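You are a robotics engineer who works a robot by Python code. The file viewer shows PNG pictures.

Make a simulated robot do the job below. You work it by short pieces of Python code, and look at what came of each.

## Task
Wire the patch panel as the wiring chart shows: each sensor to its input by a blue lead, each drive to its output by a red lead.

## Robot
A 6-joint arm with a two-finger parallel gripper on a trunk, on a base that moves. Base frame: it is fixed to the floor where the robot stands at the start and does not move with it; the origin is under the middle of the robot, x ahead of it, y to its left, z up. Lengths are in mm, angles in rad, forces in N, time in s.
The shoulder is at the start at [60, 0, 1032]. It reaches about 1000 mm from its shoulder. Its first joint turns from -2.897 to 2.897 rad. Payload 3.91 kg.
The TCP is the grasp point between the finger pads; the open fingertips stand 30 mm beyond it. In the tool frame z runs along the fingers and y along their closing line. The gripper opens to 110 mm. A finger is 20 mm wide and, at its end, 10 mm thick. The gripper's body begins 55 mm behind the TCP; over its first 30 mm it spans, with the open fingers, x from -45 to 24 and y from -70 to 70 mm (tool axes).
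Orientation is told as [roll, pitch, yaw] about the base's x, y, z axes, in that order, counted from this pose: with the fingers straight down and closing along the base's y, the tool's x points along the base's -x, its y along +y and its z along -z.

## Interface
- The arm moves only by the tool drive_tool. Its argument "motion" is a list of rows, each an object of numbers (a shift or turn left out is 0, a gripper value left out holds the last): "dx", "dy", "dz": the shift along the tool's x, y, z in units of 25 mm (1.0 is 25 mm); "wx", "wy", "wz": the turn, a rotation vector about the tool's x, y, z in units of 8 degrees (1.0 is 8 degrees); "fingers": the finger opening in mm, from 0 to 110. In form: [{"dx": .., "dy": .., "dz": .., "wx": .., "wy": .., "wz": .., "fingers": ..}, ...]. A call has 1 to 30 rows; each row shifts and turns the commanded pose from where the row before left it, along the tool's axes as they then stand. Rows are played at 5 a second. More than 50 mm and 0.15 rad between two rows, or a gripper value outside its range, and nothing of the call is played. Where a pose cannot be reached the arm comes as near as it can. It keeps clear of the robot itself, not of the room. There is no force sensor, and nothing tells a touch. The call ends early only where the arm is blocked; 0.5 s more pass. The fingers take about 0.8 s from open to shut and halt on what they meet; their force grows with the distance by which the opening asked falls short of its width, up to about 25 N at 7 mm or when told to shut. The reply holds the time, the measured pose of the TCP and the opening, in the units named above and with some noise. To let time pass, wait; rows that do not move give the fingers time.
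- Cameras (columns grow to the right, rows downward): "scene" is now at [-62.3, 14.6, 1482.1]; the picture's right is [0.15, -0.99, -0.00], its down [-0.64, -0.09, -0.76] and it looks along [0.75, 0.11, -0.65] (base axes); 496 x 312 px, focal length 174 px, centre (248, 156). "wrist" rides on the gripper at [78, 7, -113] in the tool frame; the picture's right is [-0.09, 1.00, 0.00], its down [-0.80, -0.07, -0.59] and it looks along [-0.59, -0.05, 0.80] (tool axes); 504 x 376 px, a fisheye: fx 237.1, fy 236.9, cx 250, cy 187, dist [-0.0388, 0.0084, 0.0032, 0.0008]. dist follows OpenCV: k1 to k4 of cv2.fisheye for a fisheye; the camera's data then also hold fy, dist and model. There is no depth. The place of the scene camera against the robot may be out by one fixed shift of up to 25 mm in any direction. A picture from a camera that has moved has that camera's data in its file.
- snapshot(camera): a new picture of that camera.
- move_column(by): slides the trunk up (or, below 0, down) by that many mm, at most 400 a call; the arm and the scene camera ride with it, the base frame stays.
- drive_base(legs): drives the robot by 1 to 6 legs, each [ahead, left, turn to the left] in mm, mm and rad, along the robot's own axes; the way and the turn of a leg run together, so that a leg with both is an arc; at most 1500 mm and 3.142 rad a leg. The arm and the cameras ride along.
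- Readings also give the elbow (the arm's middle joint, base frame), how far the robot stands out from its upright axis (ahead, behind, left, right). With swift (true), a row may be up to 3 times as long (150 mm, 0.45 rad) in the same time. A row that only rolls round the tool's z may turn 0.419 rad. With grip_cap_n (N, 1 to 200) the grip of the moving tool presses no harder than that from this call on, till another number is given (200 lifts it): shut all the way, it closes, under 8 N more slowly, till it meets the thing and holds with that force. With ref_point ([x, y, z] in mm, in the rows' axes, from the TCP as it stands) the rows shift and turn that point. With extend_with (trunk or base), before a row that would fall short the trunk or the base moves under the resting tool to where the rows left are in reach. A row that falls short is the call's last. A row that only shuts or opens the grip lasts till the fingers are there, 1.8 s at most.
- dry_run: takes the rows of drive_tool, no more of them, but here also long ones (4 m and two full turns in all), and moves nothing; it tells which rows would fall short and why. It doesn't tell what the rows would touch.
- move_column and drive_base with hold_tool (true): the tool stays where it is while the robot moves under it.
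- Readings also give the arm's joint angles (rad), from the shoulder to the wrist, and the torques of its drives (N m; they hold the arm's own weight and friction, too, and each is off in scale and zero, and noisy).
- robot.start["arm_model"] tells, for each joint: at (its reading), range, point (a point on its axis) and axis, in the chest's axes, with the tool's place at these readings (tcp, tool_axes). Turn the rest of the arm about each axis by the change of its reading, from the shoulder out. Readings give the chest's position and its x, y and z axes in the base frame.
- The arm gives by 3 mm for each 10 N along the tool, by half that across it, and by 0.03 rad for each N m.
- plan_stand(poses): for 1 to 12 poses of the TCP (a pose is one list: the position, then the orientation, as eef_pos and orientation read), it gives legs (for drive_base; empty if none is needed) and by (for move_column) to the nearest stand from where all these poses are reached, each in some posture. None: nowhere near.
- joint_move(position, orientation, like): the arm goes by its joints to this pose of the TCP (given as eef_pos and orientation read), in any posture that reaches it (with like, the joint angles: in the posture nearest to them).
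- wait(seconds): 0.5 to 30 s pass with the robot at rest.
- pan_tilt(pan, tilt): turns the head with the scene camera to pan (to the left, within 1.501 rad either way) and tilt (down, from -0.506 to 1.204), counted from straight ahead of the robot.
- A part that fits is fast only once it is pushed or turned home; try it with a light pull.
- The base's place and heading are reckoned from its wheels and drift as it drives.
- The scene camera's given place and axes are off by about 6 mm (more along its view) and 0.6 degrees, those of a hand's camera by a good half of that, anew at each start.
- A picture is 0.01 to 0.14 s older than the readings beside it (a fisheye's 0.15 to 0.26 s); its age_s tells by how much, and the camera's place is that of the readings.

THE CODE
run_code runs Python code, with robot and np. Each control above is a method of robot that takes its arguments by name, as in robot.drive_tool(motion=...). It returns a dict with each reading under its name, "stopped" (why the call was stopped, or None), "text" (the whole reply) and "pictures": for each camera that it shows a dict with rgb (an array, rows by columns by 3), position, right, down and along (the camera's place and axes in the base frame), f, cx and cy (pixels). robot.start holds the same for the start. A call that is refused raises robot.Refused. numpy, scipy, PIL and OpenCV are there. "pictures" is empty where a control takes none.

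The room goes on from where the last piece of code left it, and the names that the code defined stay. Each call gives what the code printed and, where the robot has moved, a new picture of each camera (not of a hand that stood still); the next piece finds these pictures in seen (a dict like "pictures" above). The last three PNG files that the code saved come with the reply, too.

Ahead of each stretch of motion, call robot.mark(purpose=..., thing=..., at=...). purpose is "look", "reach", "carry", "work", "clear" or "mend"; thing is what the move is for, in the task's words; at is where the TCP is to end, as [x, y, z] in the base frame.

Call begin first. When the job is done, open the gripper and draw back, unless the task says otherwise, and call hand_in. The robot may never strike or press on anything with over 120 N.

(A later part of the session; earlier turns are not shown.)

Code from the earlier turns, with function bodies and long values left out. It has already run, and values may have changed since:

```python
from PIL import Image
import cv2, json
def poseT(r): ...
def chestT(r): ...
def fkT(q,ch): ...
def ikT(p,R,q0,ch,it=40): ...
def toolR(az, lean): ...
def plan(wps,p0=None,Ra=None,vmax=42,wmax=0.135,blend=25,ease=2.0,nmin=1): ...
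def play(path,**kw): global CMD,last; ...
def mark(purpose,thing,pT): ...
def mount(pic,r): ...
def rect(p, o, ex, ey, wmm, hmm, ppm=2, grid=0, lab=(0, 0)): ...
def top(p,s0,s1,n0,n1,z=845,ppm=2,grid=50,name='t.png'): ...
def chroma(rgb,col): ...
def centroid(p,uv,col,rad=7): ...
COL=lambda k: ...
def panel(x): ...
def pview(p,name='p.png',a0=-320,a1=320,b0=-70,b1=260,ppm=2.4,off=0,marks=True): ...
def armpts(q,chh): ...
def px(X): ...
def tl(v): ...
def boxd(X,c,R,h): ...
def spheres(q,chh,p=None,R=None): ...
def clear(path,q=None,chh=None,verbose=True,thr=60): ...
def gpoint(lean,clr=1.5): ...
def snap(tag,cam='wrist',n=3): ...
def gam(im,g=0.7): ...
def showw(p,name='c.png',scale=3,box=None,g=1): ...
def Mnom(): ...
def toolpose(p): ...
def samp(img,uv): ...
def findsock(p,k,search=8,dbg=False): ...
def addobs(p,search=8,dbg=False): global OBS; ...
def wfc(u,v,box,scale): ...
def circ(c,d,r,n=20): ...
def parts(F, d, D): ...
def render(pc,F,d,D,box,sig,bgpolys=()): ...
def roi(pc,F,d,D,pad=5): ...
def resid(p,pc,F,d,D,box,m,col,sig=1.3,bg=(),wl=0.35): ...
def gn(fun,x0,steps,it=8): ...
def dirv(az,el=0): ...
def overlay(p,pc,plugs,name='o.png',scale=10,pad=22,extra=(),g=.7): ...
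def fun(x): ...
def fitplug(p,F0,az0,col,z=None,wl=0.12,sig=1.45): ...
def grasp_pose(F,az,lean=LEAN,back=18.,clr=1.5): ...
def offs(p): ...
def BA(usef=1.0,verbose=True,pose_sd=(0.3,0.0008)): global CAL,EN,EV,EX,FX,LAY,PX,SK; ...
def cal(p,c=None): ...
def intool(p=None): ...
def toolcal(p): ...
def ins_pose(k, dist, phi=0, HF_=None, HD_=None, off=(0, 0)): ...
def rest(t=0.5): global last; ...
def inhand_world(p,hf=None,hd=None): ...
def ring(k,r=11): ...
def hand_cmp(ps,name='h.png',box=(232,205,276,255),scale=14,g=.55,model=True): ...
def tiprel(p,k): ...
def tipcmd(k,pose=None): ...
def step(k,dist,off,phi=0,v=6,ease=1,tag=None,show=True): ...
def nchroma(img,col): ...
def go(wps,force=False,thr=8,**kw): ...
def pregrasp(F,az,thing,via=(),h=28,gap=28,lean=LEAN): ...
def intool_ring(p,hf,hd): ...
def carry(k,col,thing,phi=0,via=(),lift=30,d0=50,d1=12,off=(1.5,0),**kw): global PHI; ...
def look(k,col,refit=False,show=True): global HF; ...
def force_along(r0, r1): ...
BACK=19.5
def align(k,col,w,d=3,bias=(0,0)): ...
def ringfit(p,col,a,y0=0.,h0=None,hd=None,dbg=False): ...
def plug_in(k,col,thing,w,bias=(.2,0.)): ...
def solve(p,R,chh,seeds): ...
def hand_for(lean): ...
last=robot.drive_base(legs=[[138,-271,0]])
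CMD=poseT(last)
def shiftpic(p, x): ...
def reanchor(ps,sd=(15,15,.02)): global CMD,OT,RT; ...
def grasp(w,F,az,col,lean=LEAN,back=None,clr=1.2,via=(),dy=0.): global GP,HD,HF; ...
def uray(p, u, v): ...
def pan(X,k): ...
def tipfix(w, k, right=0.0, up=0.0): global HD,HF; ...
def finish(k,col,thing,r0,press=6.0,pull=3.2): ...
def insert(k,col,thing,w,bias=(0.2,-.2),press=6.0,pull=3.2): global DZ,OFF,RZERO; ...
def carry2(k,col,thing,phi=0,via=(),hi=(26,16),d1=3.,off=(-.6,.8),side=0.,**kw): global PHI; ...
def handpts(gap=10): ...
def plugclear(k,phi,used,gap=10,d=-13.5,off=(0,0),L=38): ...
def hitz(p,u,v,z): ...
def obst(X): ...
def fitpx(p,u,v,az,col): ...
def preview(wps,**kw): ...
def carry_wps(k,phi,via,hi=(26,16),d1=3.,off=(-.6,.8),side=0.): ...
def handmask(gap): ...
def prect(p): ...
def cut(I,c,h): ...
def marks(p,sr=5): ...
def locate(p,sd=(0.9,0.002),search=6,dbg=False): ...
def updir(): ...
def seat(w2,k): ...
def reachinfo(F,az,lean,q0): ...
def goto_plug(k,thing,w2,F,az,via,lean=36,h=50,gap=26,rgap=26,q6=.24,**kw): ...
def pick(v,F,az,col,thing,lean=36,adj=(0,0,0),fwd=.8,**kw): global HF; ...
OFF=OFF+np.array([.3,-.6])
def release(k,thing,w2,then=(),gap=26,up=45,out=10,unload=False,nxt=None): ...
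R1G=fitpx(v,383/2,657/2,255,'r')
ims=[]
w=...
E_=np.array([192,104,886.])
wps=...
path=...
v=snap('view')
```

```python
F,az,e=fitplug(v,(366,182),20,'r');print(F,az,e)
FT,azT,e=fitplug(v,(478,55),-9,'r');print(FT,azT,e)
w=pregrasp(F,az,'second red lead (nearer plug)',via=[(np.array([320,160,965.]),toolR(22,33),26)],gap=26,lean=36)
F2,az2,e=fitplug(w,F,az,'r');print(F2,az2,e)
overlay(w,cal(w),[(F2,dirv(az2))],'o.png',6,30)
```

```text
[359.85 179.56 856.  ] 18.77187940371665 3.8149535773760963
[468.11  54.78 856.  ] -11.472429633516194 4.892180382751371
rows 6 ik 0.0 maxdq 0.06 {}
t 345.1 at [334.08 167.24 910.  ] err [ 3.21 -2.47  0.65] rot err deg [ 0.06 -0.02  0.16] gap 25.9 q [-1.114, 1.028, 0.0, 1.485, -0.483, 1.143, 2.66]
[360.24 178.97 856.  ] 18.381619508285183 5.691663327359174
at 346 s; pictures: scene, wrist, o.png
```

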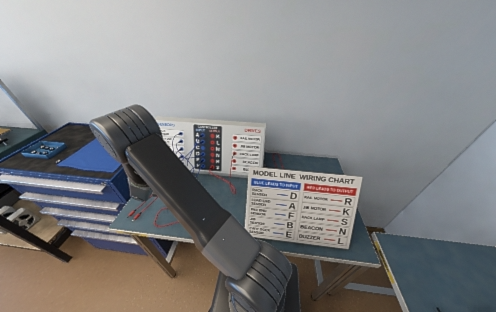

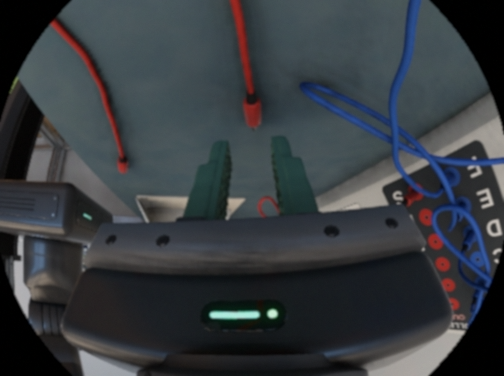

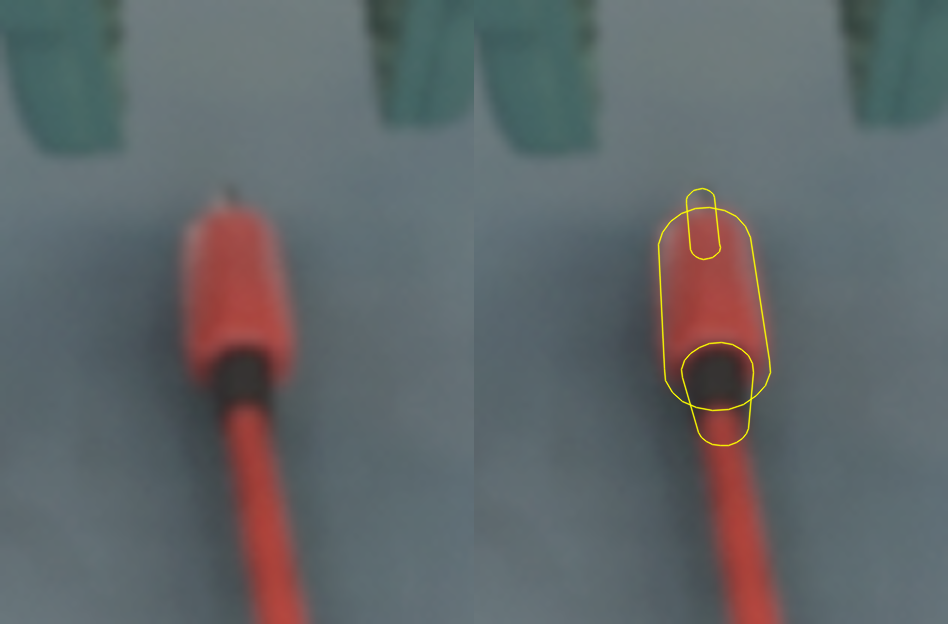

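```python
if pick(w,F2,az2,'r','second red lead (nearer plug)',adj=(.8,-1,0),fwd=0.):
    via=[(CMD[0]+[6,0,45],toolR(22,35),None,20),(np.array([400,215,1035.]),toolR(70,24))]
    qs,wst,b=preview(carry_wps('R',22,via,hi=(18,7),side=10))
    if qs[:,5].min()>.24 and np.abs(np.diff(qs,axis=0)).max()<.4:
        w=carry2('R','r','second red lead to output R',phi=22,via=via,hi=(18,7),side=10,off=(-.3,.6))
        showw(w,'a.png',2)
```

```text
t 347.3 at [331.51 168.54 879.5 ] err [ 3.47 -2.18 -0.81] rot err deg [-0.16 -0.4  -0.09] gap 10.4 q [-1.114, 1.094, 0.0, 1.456, -0.485, 1.117, 2.681]
gap 10.4 tool-target [-0.06 -0.29 -0.61] a 31.4 from table [-10.19   0.37  38.13] ring [ -0.17 -24.49] 15.5 HF [-10.97  -0.3   38.25]
rows 18 ik 0.0002 maxdq [0.09 0.06 0.   0.11 0.29 0.09 0.36] q6min 0.52 q7 0.54 2.67 {'panel': (43, 'body', 17), 'table': (58, 'cam', 0)}
rows 18 ik 0.0002 maxdq 0.36 {'panel': (43, 'body', 17)}
t 352.4 at [386.66 359.74 977.1 ] err [ 2.33 -2.13  0.08] rot err deg [-0.12 -0.07  0.17] gap 10.3 q [-0.569, 0.833, 0.0, 1.391, 0.272, 0.581, 0.543]
ring [  0.08 -24.35] 13.4 was [-10.97  -0.3   38.25]
R ['d5', '+5 marks rms 0.2'] vis [1.07 0.31 4.92] [-0.12 -0.17] cmd [-0.17  0.92  3.  ] tq [0.24, -22.76, 0.22, -6.96, -0.7, -0.31, 0.0]
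at 353 s; pictures: scene, wrist, h.png, o2.png, a.png
```

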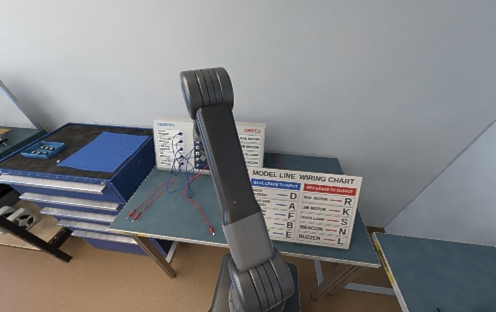

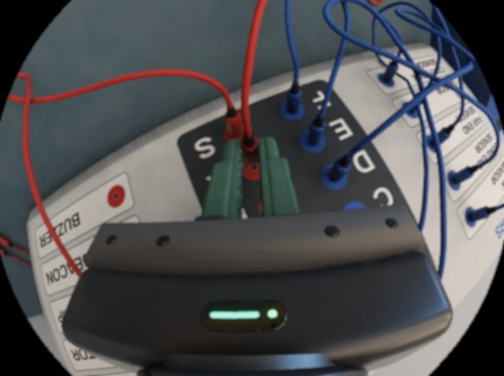

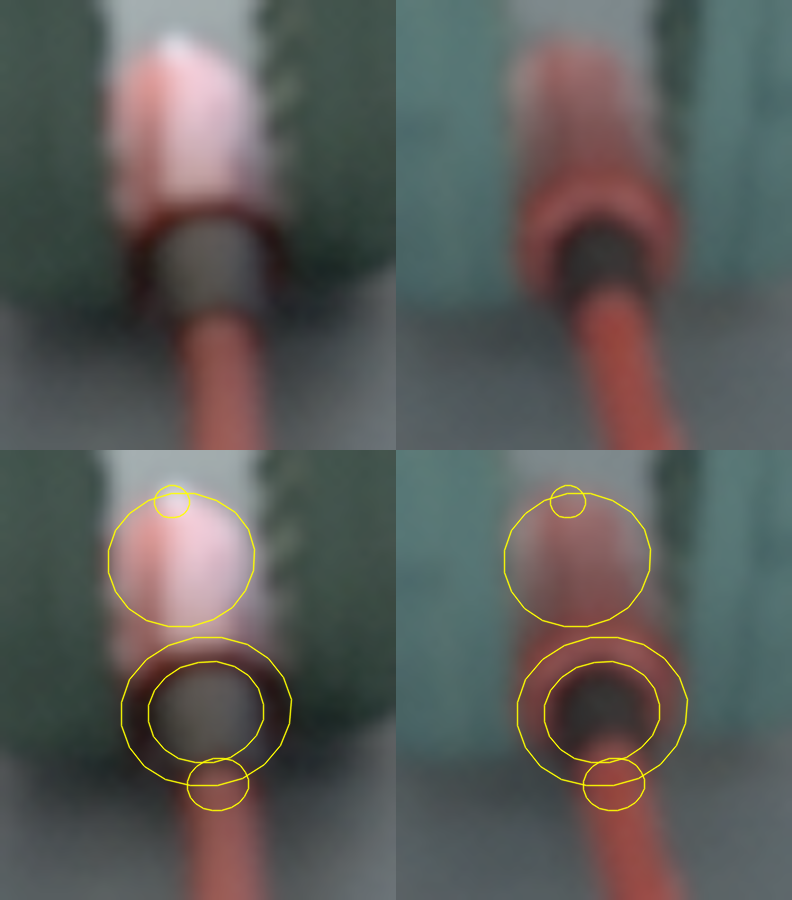

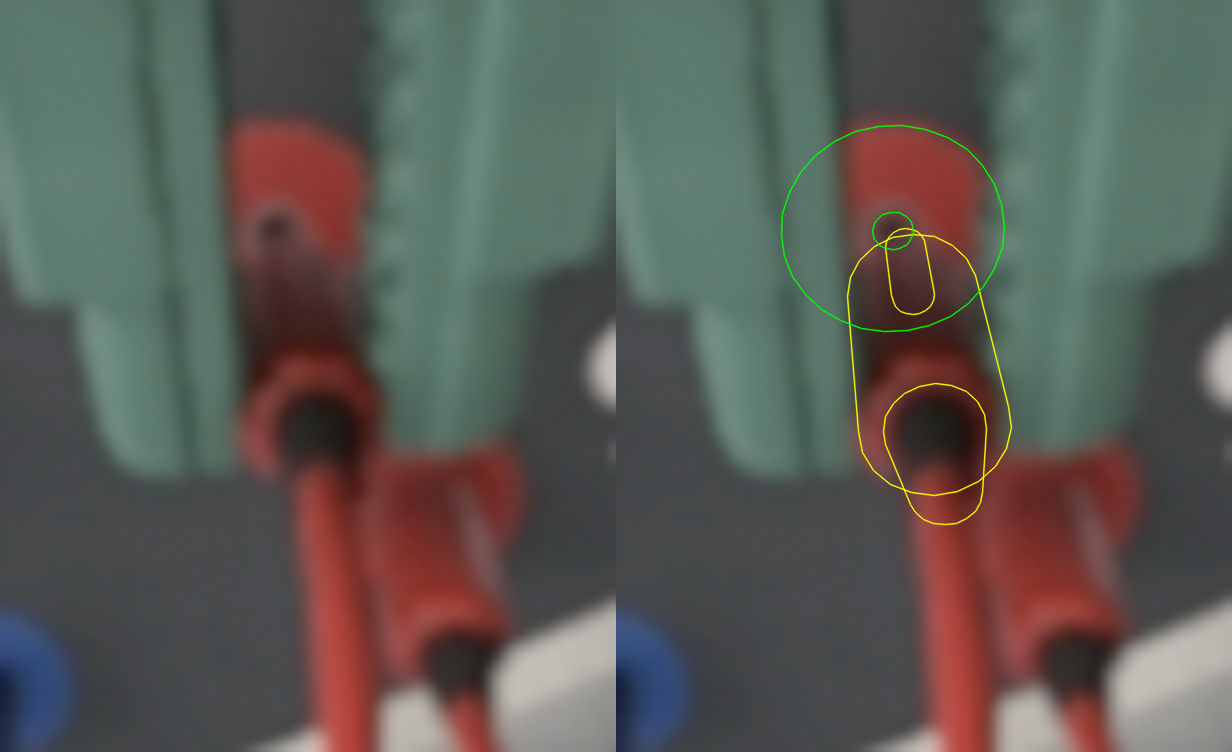

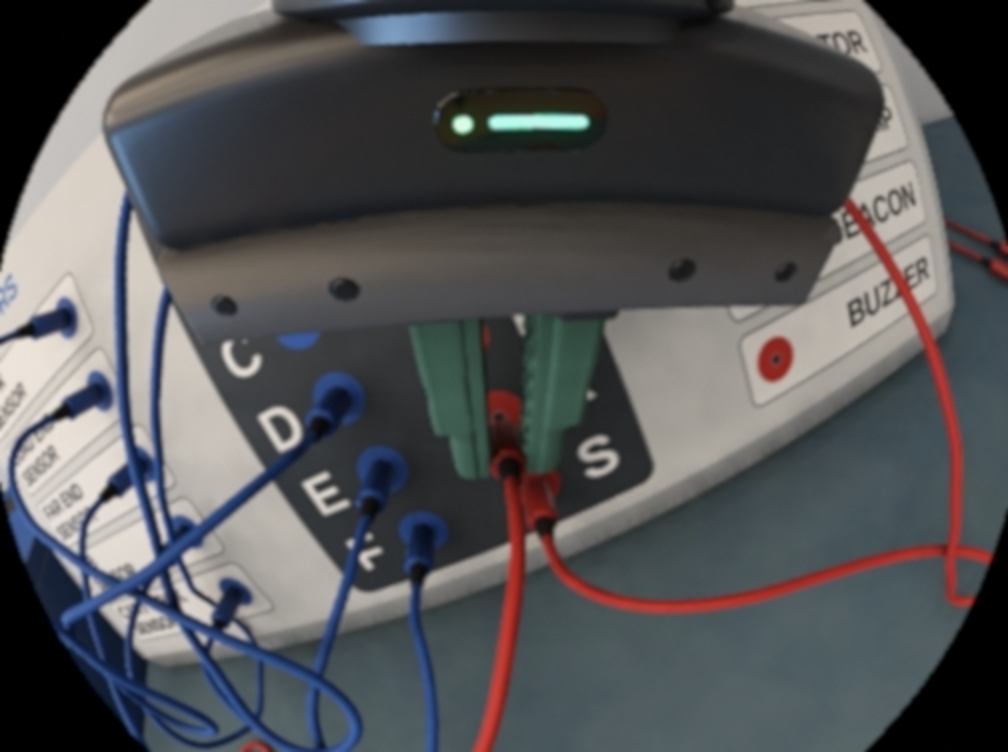

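```python
def finish(k,col,thing,r0,press=7.5,pull=3.2):
    P_=lambda d:ins_pose(k,d+DZ,PHI,off=OFF)
    tgt=-13.5-press
    play(plan([P_(tgt)],vmax=4,ease=1));f=force_along(r0,last);m=tipcmd(k,poseT(last));print(' pressed: force',round(f,1),'meas',m)
    for i in range(2):
        if f>=14.5: break
        m0=m;tgt-=min(max((17-f)*.5,2),3.5);play([P_(tgt)+(None,)]);f=force_along(r0,last);m=tipcmd(k,poseT(last));print(' pressed more: force',round(f,1),'meas',m)
        if m0[2]-m[2]<.8 and f>12: break
    home=0.5*(m[2]-DZ-1.4)+0.5*(tgt+0.42*f)
    mark('work','light pull: '+thing,ins_pose(k,-12.5,PHI)[0])
    play(plan([P_(home+pull)],vmax=6,ease=1));f=force_along(r0,last)
    if f>-2.5: play([P_(home+pull+min((f+4.5)*.45,3))+(None,)])
    rest()
    f=force_along(r0,last);w2=look(k,col);print(' pulled: force',round(f,1),'depth',round(w2['vis'][2],1),'seat',round(seat(w2,k),1))
    w2['force']=f;return w2
w2=plug_in('R','r','red lead in output R',w,bias=(-.25,-.1))
```

```text
t 354.2 at [385.13 371.61 971.1 ] err [ 2.15 -1.79 -0.11] rot err deg [-0.37 -0.13  0.15] gap 10.3 q [-0.56, 0.86, 0.0, 1.354, 0.274, 0.597, 0.534]
 half way: force 4.4 meas [ 0.66 -0.65 -8.17]
t 355.3 at [384.62 377.19 968.9 ] err [ 1.69 -6.65  2.54] rot err deg [-0.86 -0.19  0.3 ] gap 10.3 q [-0.552, 0.88, 0.0, 1.323, 0.278, 0.62, 0.524]
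 pressed: force 15.5 meas [  0.15  -0.69 -13.94]
t 356.2 at [384.33 376.68 968.7 ] err [ 1.37  1.46 -1.66] rot err deg [-0.15 -0.18  0.03] gap 10.4 q [-0.559, 0.869, 0.0, 1.346, 0.267, 0.592, 0.539]
R ['d5', '+4 marks rms 0.4'] vis [ -0.11  -0.56 -13.5 ] [0.21 0.02] cmd [ -1.49   0.51 -11.92] tq [-2.42, -27.26, 0.2, -6.68, -0.22, 0.26, -0.04]
 pulled: force -4.3 depth -13.5 seat -13.0
at 357 s; pictures: scene, wrist, o2.png
```

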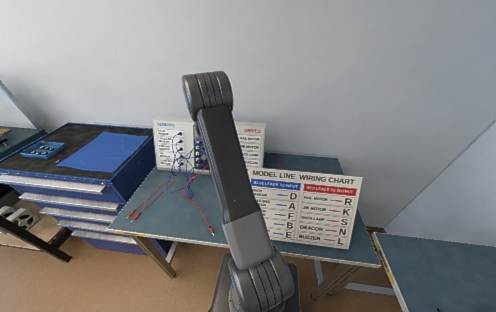

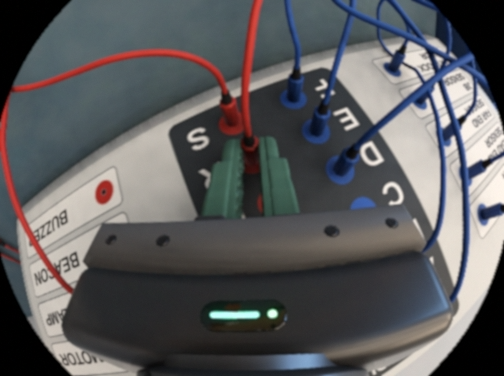

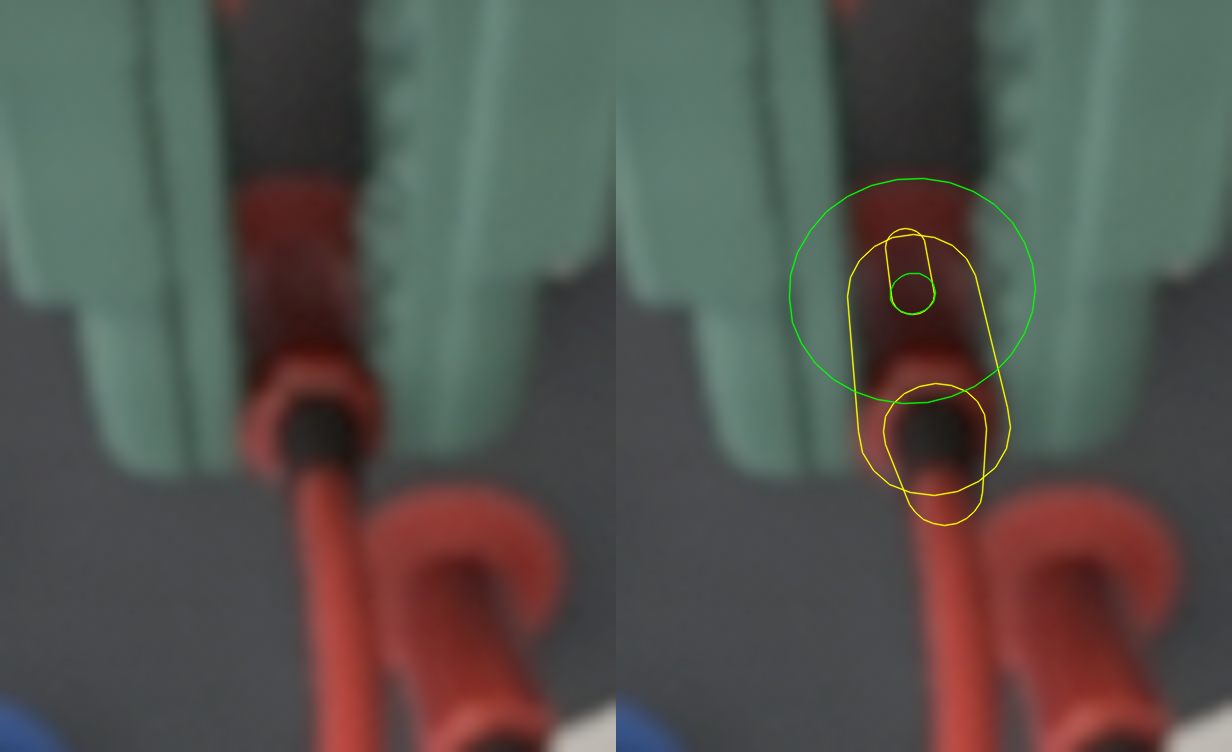

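```python
def scview(name='b.png',box=(110,260,100,300)):
    sc=snap('sc','scene',8);im=gam(np.clip(sc['frgb'],0,255),.8)[box[0]:box[1],box[2]:box[3]]
    Image.fromarray(cv2.resize(im,None,fx=6,fy=6,interpolation=cv2.INTER_CUBIC)).save(name);return sc
sc=scview();top(sc,0,620,-30,380,z=853,ppm=2);
```

```text
at 357 s; pictures: b.png, t.png
```

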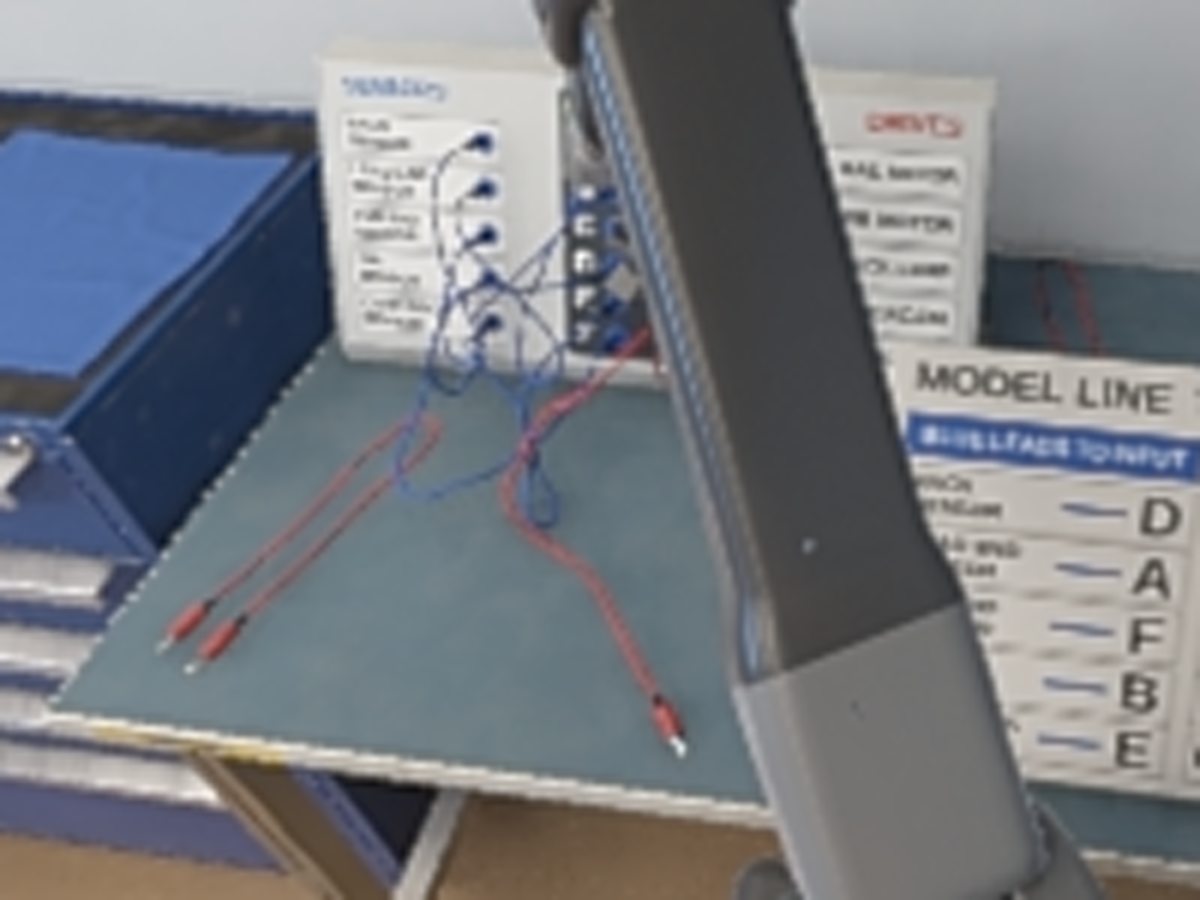

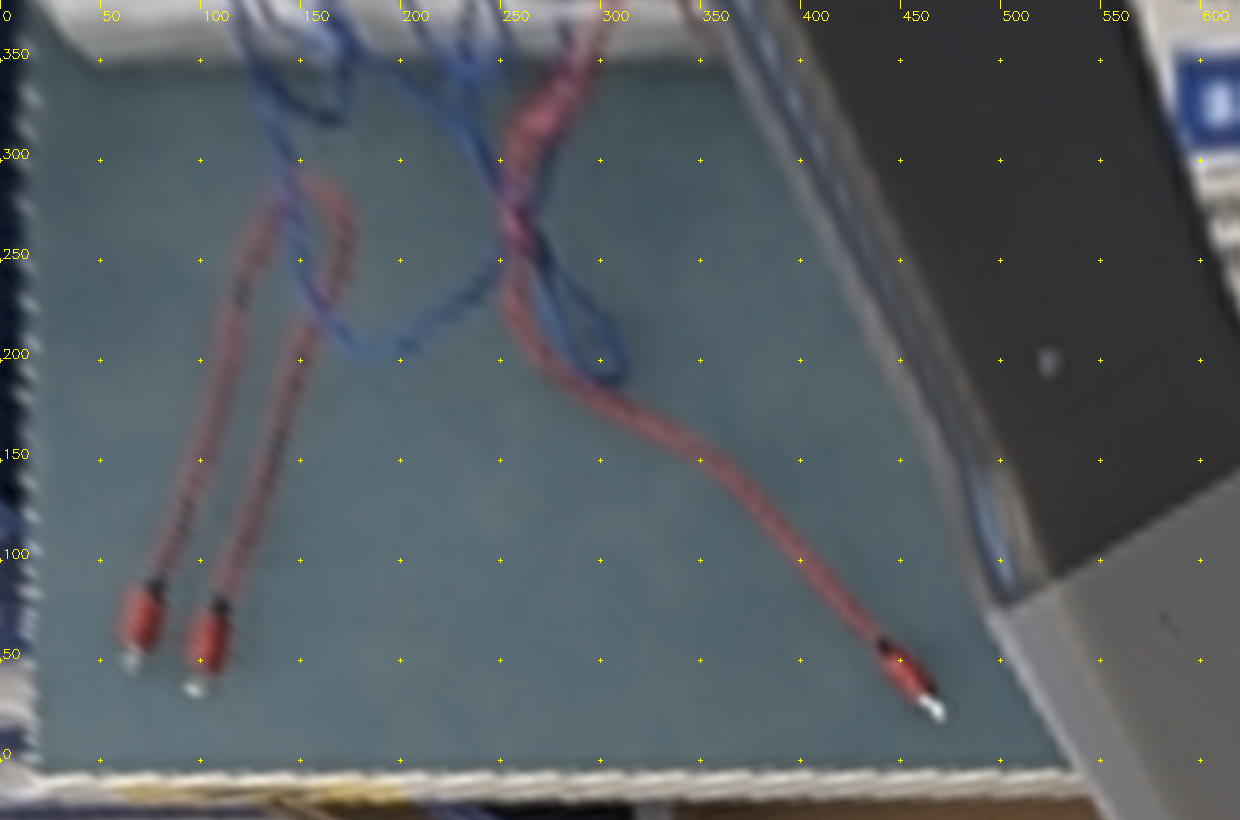

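```python
chh=chestT(last);F=np.array([467,40,856.])
for lean in (12,16,20):
  for az in (-30,-36,-42,-48):
    gp,gR=grasp_pose(F,az,lean=lean,back=BACK,clr=1.2);q,e=ikT(gp,gR,[-.9,.8,0,1.9,-.1,.7,2.9],chh,150);X,rad,nm=spheres(q,chh,gp,gR)
    print(lean,az,q,round(e,4),{kk:(round((d-rad).min()),nm[(d-rad).argmin()]) for kk,d in obst(X).items() if (d-rad).min()<80 and kk!='table'})
for lean in (12,16,20):
    l=np.radians(lean);hd=np.array([-np.cos(l),0,np.sin(l)]);G_=gpoint(lean,1.2);a=30*np.sin(l)+10*np.cos(l)+6;hf=G_+(a-G_@hd)*hd
    p,R=ins_pose('d1',-13.5,0,hf,hd);q,e=ikT(p,R,[-.4,.9,0,.8,0,1.5,.4],chh,150);X,rad,nm=spheres(q,chh,p,R)
    print(lean,'back',a-G_@hd,hf,p,q,round(e,4),{kk:(round((d-rad).min()),nm[(d-rad).argmin()]) for kk,d in obst(X).items() if (d-rad).min()<80})
```

```text
12 -30 [-1.03  0.84  0.    1.98 -0.01  0.53  3.  ] 0.1221 {}
12 -36 [-1.01  0.84  0.    1.98  0.02  0.54  3.  ] 0.1747 {}
12 -42 [-0.99  0.84  0.    1.97  0.05  0.54  3.  ] 0.2284 {}
12 -48 [-0.97  0.83  0.    1.96  0.09  0.55  3.  ] 0.2829 {}
16 -30 [-1.04  0.85  0.    1.95 -0.01  0.62  3.  ] 0.124 {}
16 -36 [-1.01  0.85  0.    1.94  0.02  0.63  3.  ] 0.1709 {}
16 -42 [-0.99  0.85  0.    1.93  0.06  0.64  3.  ] 0.219 {}
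16 -48 [-0.96  0.85  0.    1.92  0.1   0.64  3.  ] 0.268 {}
20 -30 [-1.04  0.87  0.    1.91 -0.02  0.71  3.  ] 0.1254 {}
20 -36 [-1.01  0.87  0.    1.89  0.03  0.72  3.  ] 0.1681 {}
20 -42 [-0.98  0.87  0.    1.89  0.07  0.73  3.  ] 0.2119 {}
20 -48 [-0.96  0.87  0.    1.88  0.1   0.73  3.  ] 0.2566 {}
12 back 14.781975499935879 [-16.     0.    30.62] [ 498.02  446.15 1096.14] [-0.37  0.97  0.    0.73  0.08  1.65  0.35] 0.0 {'panel': (28, 'body'), 'wall': (71, 'wrist')}
16 back 17.543628179369335 [-15.57   0.    32.34] [ 498.03  444.53 1097.08] [-0.38  0.93  0.    0.8   0.06  1.55  0.35] 0.0 {'panel': (32, 'body')}
20 back 19.073435171265963 [-14.94   0.    33.97] [ 498.04  442.93 1097.85] [-0.39  0.89  0.    0.87  0.03  1.45  0.36] 0.0 {'panel': (37, 'body')}
at 357 s; pictures: none, as the robot has not moved
```

```python
for lean in (20,28,36):
  for az in (-46,-52,-58,-64):
    gp,gR=grasp_pose(F,az,lean=lean,back=BACK,clr=1.2);q,e=ikT(gp,gR,[-.9,.8,0,1.9,.1,.7,-2.9],chh,150);X,rad,nm=spheres(q,chh,gp,gR)
    print(lean,az,q,round(e,4),{kk:(round((d-rad).min()),nm[(d-rad).argmin()]) for kk,d in obst(X).items() if (d-rad).min()<80 and kk!='table'})
```

```text
20 -46 [-0.97  0.87  0.    1.88  0.09  0.73 -3.  ] 0.0376 {}
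20 -52 [-0.94  0.87  0.    1.88  0.13  0.74 -2.99] 0.0 {}
20 -58 [-0.91  0.87  0.    1.87  0.17  0.74 -2.95] 0.0 {'chart': (80, 'body')}
20 -64 [-0.89  0.87  0.    1.87  0.21  0.73 -2.9 ] 0.0 {'chart': (77, 'body')}
28 -46 [-0.95  0.92  0.    1.79  0.1   0.91 -3.  ] 0.0517 {}
28 -52 [-0.92  0.92  0.    1.79  0.14  0.91 -3.  ] 0.0128 {}
28 -58 [-0.89  0.92  0.    1.78  0.18  0.91 -2.98] 0.0 {}
28 -64 [-0.86  0.92  0.    1.79  0.23  0.91 -2.94] 0.0 {}
36 -46 [-0.94  0.98  0.    1.7   0.1   1.08 -3.  ] 0.061 {}
36 -52 [-0.91  0.98  0.    1.7   0.15  1.08 -3.  ] 0.0261 {}
36 -58 [-0.87  0.98  0.    1.7   0.19  1.08 -2.99] 0.0 {}
36 -64 [-0.83  0.97  0.    1.7   0.24  1.08 -2.96] 0.0 {}
at 357 s; pictures: none, as the robot has not moved
```

```python
F=np.array([467,40,856.]);az=302
via=[(np.array([400,250,1100.]),toolR(112,14)),(np.array([420,170,1130.]),toolR(180,10)),(np.array([440,110,1090.]),toolR(250,14))]
v=goto_plug('R','red lead in output R',w2,F,az,via,lean=24,h=45)
showw(v,'a.png',2);top(cal(v),400,540,-10,130,z=856,ppm=5,grid=20);
```

```text
rows 40 ik 0.0001 maxdq [0.05 0.06 0.   0.05 0.08 0.05 0.16] q6min 0.6 q7 -2.96 0.54 {'panel': (30, 'body', 0)}
rows 37 ik 0.0002 {'panel': (24, 'body', 0)}
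t 365.2 at [455.78  61.27 929.3 ] err [ 3.03 -1.53  1.63] rot err deg [ 0.13 -0.23  0.06] gap 26.0 q [-0.895, 0.77, 0.0, 1.843, 0.159, 0.935, -2.939]
at 366 s; pictures: scene, wrist, a.png, t.png
```

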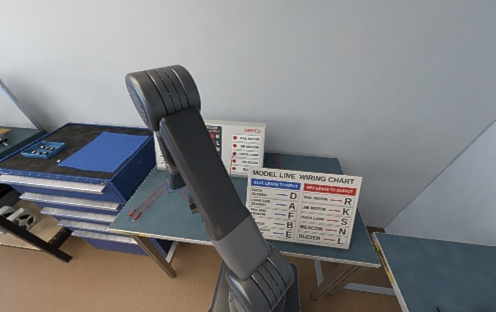

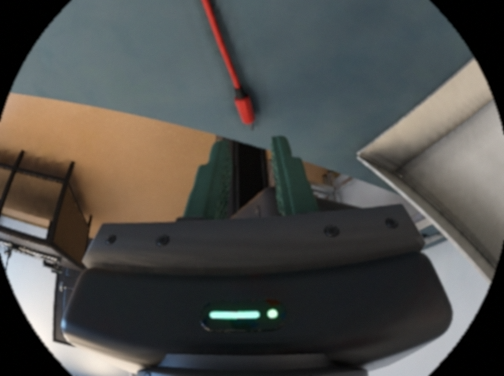

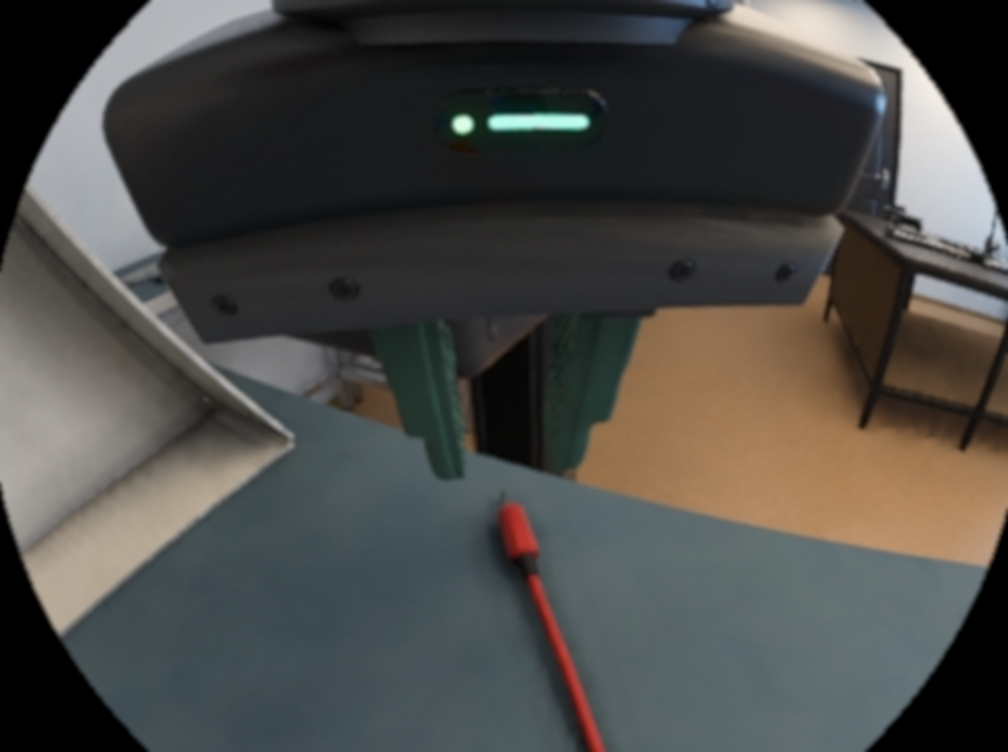

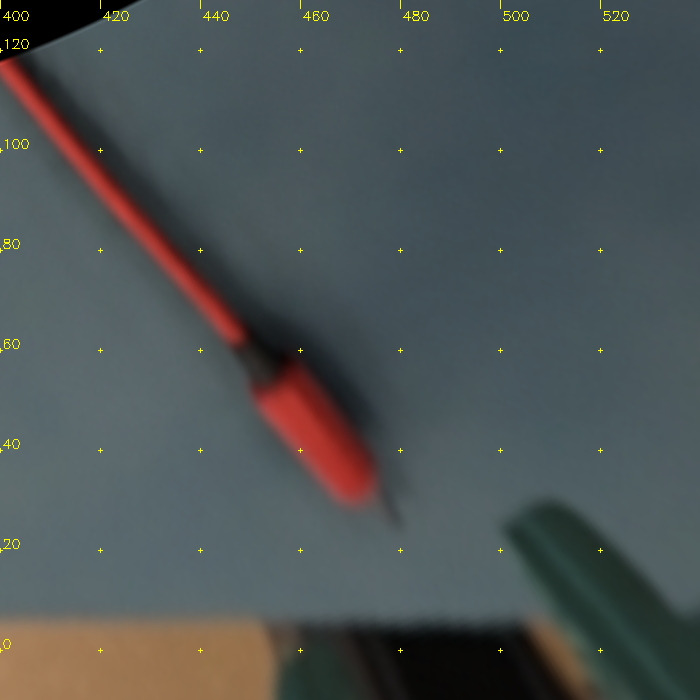

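```python
F2,az2,e=fitpx(v,519/2,532/2,309,'r');print(F2,az2,e)
AZT=min(az2%360,305.);Fg=F2-15*dirv(az2)+15*dirv(AZT)
if e<10 and pick(v,Fg,AZT,'r','red lead from output R (free plug)',lean=24,adj=(.3,-.5,.8),fwd=0.):
    via=[(CMD[0]+[-4,8,55],toolR(300,24),None,20),(np.array([455,120,1060.]),toolR(250,14)),(np.array([455,190,1150.]),toolR(180,8)),(np.array([485,300,1170.]),toolR(110,2))]
    qs,wst,b=preview(carry_wps('d1',0,via,hi=(18,8)))
    if qs[:,5].min()>.24 and np.abs(np.diff(qs,axis=0)).max()<.4:
        w=carry2('d1','r','red lead from output R to RAIL MOTOR',phi=0,via=via,hi=(18,8),off=(-.3,.8),d1=4)
        showw(w,'a.png',2)
```

```text
[470.16  35.1  856.  ] 309.4048199167422 8.015569242208457
t 368.2 at [452.49  54.48 881.8 ] err [ 1.85 -3.61  0.91] rot err deg [ 0.1  -0.06 -0.08] gap 9.9 q [-0.927, 0.892, 0.0, 1.841, 0.162, 0.817, -2.979]
gap 9.9 tool-target [-0.63 -1.43 -1.31] a 26.8 from table [-13.52   1.21  33.78] ring [ -0.03 -27.45] 14.7 HF [-13.31  -0.3   35.98]
rows 36 ik 0.0 maxdq [0.04 0.08 0.   0.1  0.02 0.05 0.14] q6min 0.84 q7 -2.98 0.39 {'panel': (49, 'body', 35)}
rows 36 ik 0.0 maxdq 0.14 {}
t 377.5 at [ 496.66  427.09 1106.5 ] err [-0.84  0.46 -0.5 ] rot err deg [-0.05 -0.21  0.14] gap 9.9 q [-0.408, 0.82, 0.0, 0.983, 0.003, 1.356, 0.386]
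ring [ -0.02 -26.95] 16.0 was [-13.31  -0.3   35.98]
d1 ['C', 'N', 'M', 'L', 'K', 'd5', '+18 marks rms 0.5'] vis [-0.65  0.8   3.63] [ 0.02 -0.14] cmd [-0.3  1.5  4. ] tq [0.52, -24.84, 0.47, -8.73, -1.07, 0.01, 0.07]
at 378 s; pictures: scene, wrist, h.png, o2.png, a.png
```

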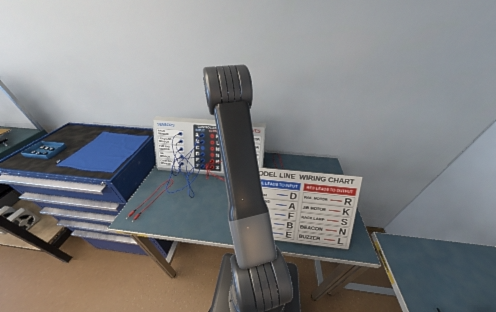

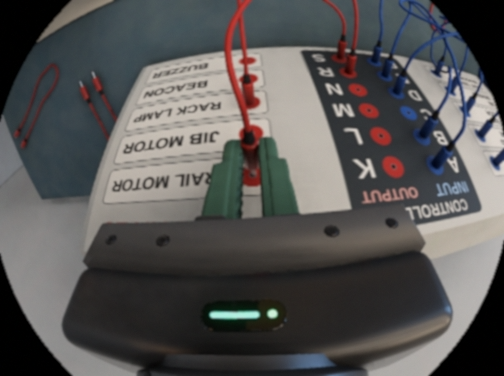

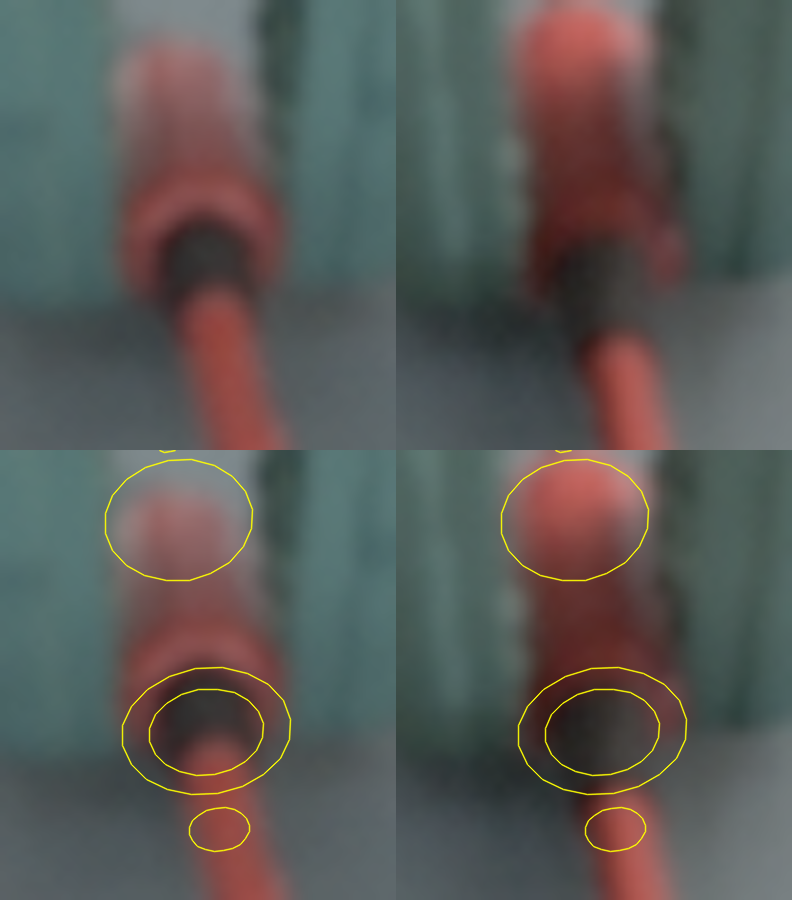

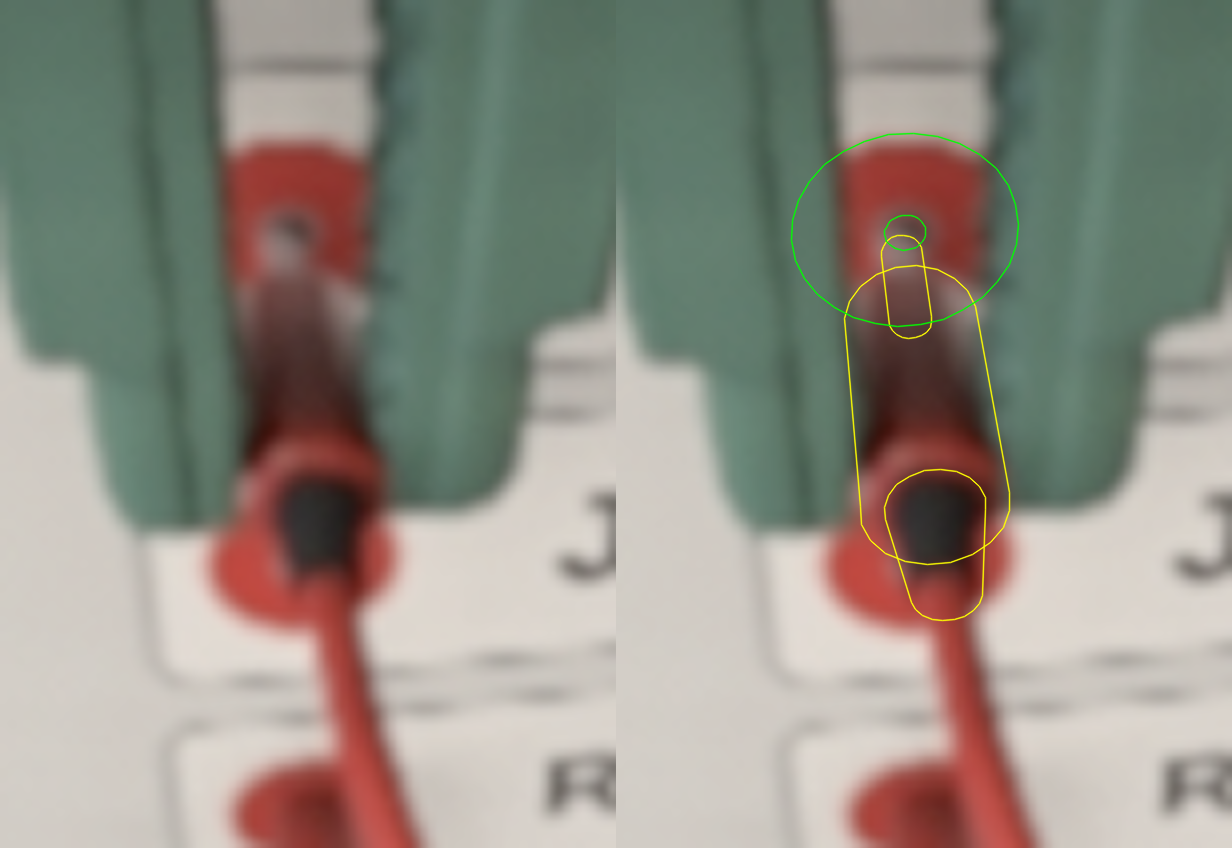

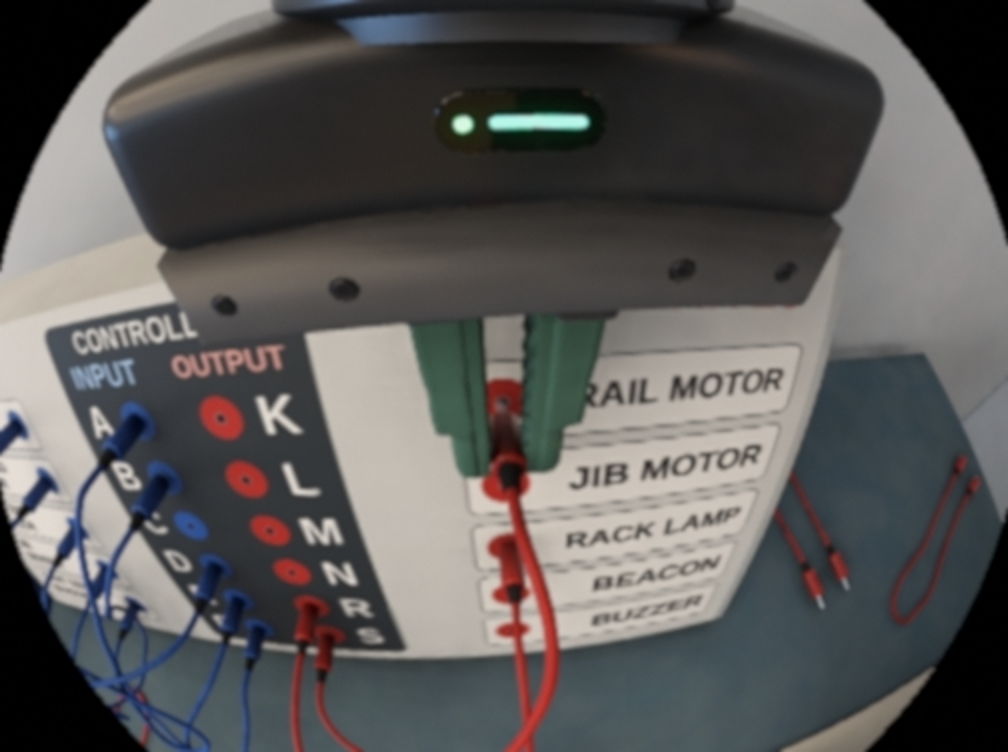

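```python
w2=insert('d1','r','red lead in RAIL MOTOR',w,bias=(0.,-1.0),press=7.5)
```

```text
t 379.3 at [ 497.91  433.43 1100.4 ] err [-0.21 -3.   -0.07] rot err deg [-0.4  -0.1   0.13] gap 9.9 q [-0.401, 0.841, 0.0, 0.962, 0.007, 1.36, 0.375]
 half way: force 2.8 meas [ 0.15 -1.9  -4.75]
t 380.5 at [ 499.19  443.57 1096.7 ] err [ 1.12 -4.65  1.7 ] rot err deg [-0.8  -0.27  0.2 ] gap 9.9 q [-0.396, 0.876, 0.0, 0.913, 0.009, 1.384, 0.37]
 pressed: force 12.1 meas [  1.57  -1.25 -15.31]
t 380.8 at [ 499.23  443.7  1096.7 ] err [ 1.17 -6.74  2.74] rot err deg [-0.97 -0.21  0.2 ] gap 9.9 q [-0.394, 0.88, 0.0, 0.904, 0.009, 1.389, 0.368]
 pressed more: force 16.6 meas [  1.56  -1.31 -15.35]
t 381.6 at [ 499.17  442.98 1096.  ] err [ 1.08  1.48 -2.12] rot err deg [ 0.29 -0.09  0.13] gap 9.8 q [-0.398, 0.855, 0.0, 0.946, 0.003, 1.351, 0.375]
d1 ['C', 'N', 'M', 'L', 'K', 'd5', 'd2', '+17 marks rms 0.7'] vis [  0.19  -2.04 -14.57] [-0.08  0.32] cmd [  0.35  -0.29 -13.23] tq [0.05, -28.36, 0.51, -7.45, -0.88, 1.75, 0.07]
 pulled: force -8.2 depth -14.6 seat -12.5
at 382 s; pictures: scene, wrist, o2.png
```

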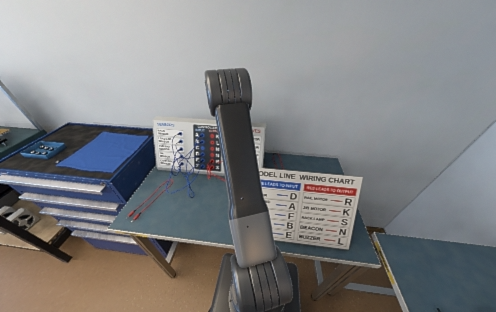

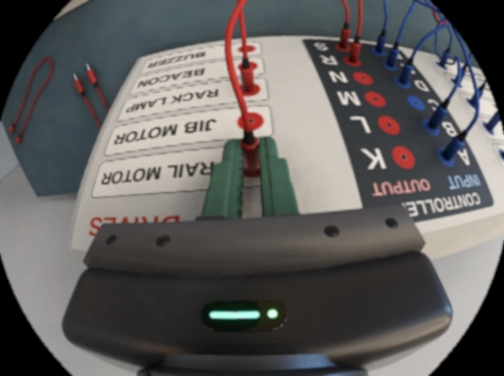

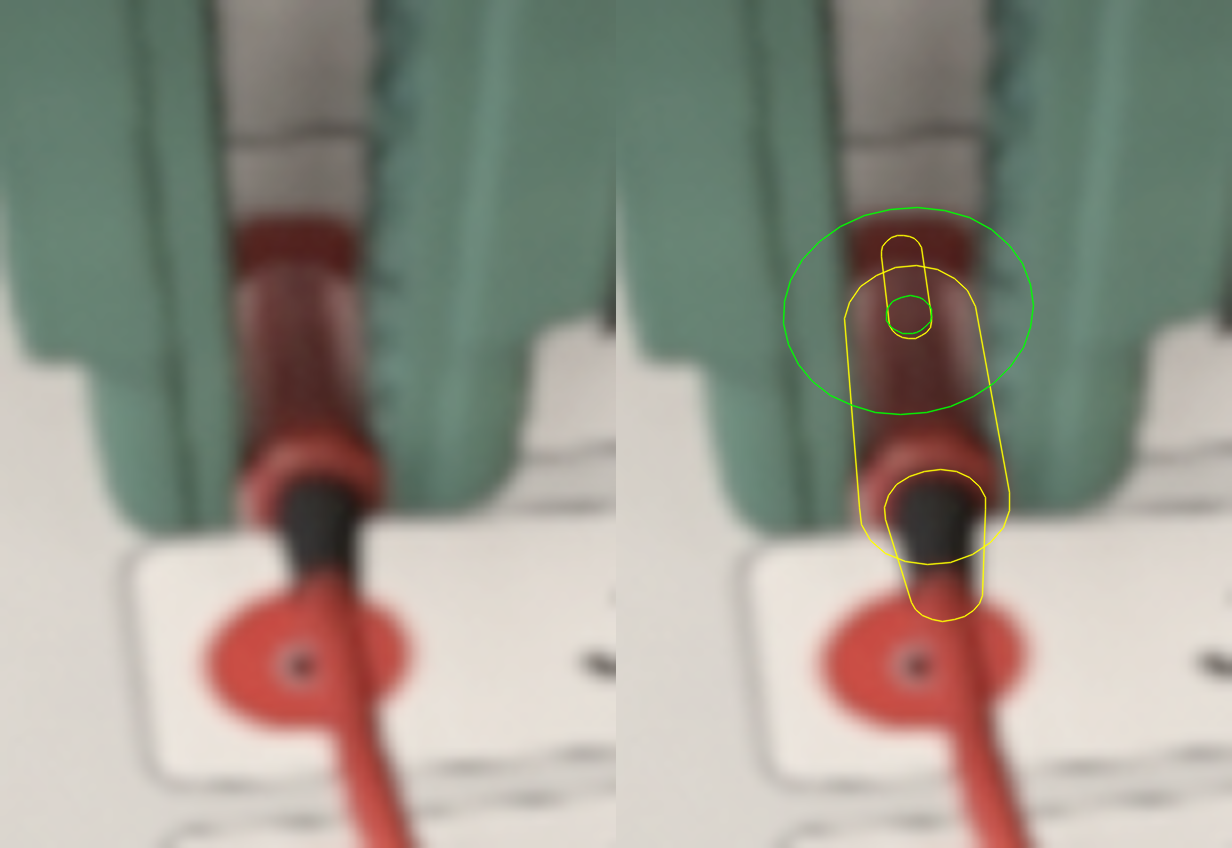

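```python
F,az=R1G[0],R1G[1]
via=[(np.array([440,270,1180.]),toolR(105,6)),(np.array([260,130,1130.]),toolR(175,20)),(np.array([150,90,1060.]),toolR(232,32))]
v=goto_plug('d1','red lead in RAIL MOTOR',w2,F,az,via,lean=35,h=42)
F2,az2,e=fitplug(v,F,az,'r');print(F2,az2,e)
overlay(v,cal(v),[(F2,dirv(az2))],'o.png',6,30);showw(v,'a.png',2)
```

```text
rows 34 ik 0.0002 maxdq [0.06 0.09 0.   0.12 0.07 0.06 0.17] q6min 0.86 q7 -2.07 0.38 {'panel': (47, 'body', 0), 'table': (56, 'cam', 33)}
rows 31 ik 0.0002 {'panel': (40, 'body', 0)}
t 389.6 at [114.83  78.41 923.2 ] err [ 3.81 -3.17 -0.31] rot err deg [-0.07 -0.18 -0.04] gap 26.0 q [-1.068, 1.112, 0.0, 0.986, 0.635, 1.251, -2.04]
[100.92  52.58 856.  ] 254.59497001689792 8.114795985579281
at 390 s; pictures: scene, wrist, o.png, a.png
```

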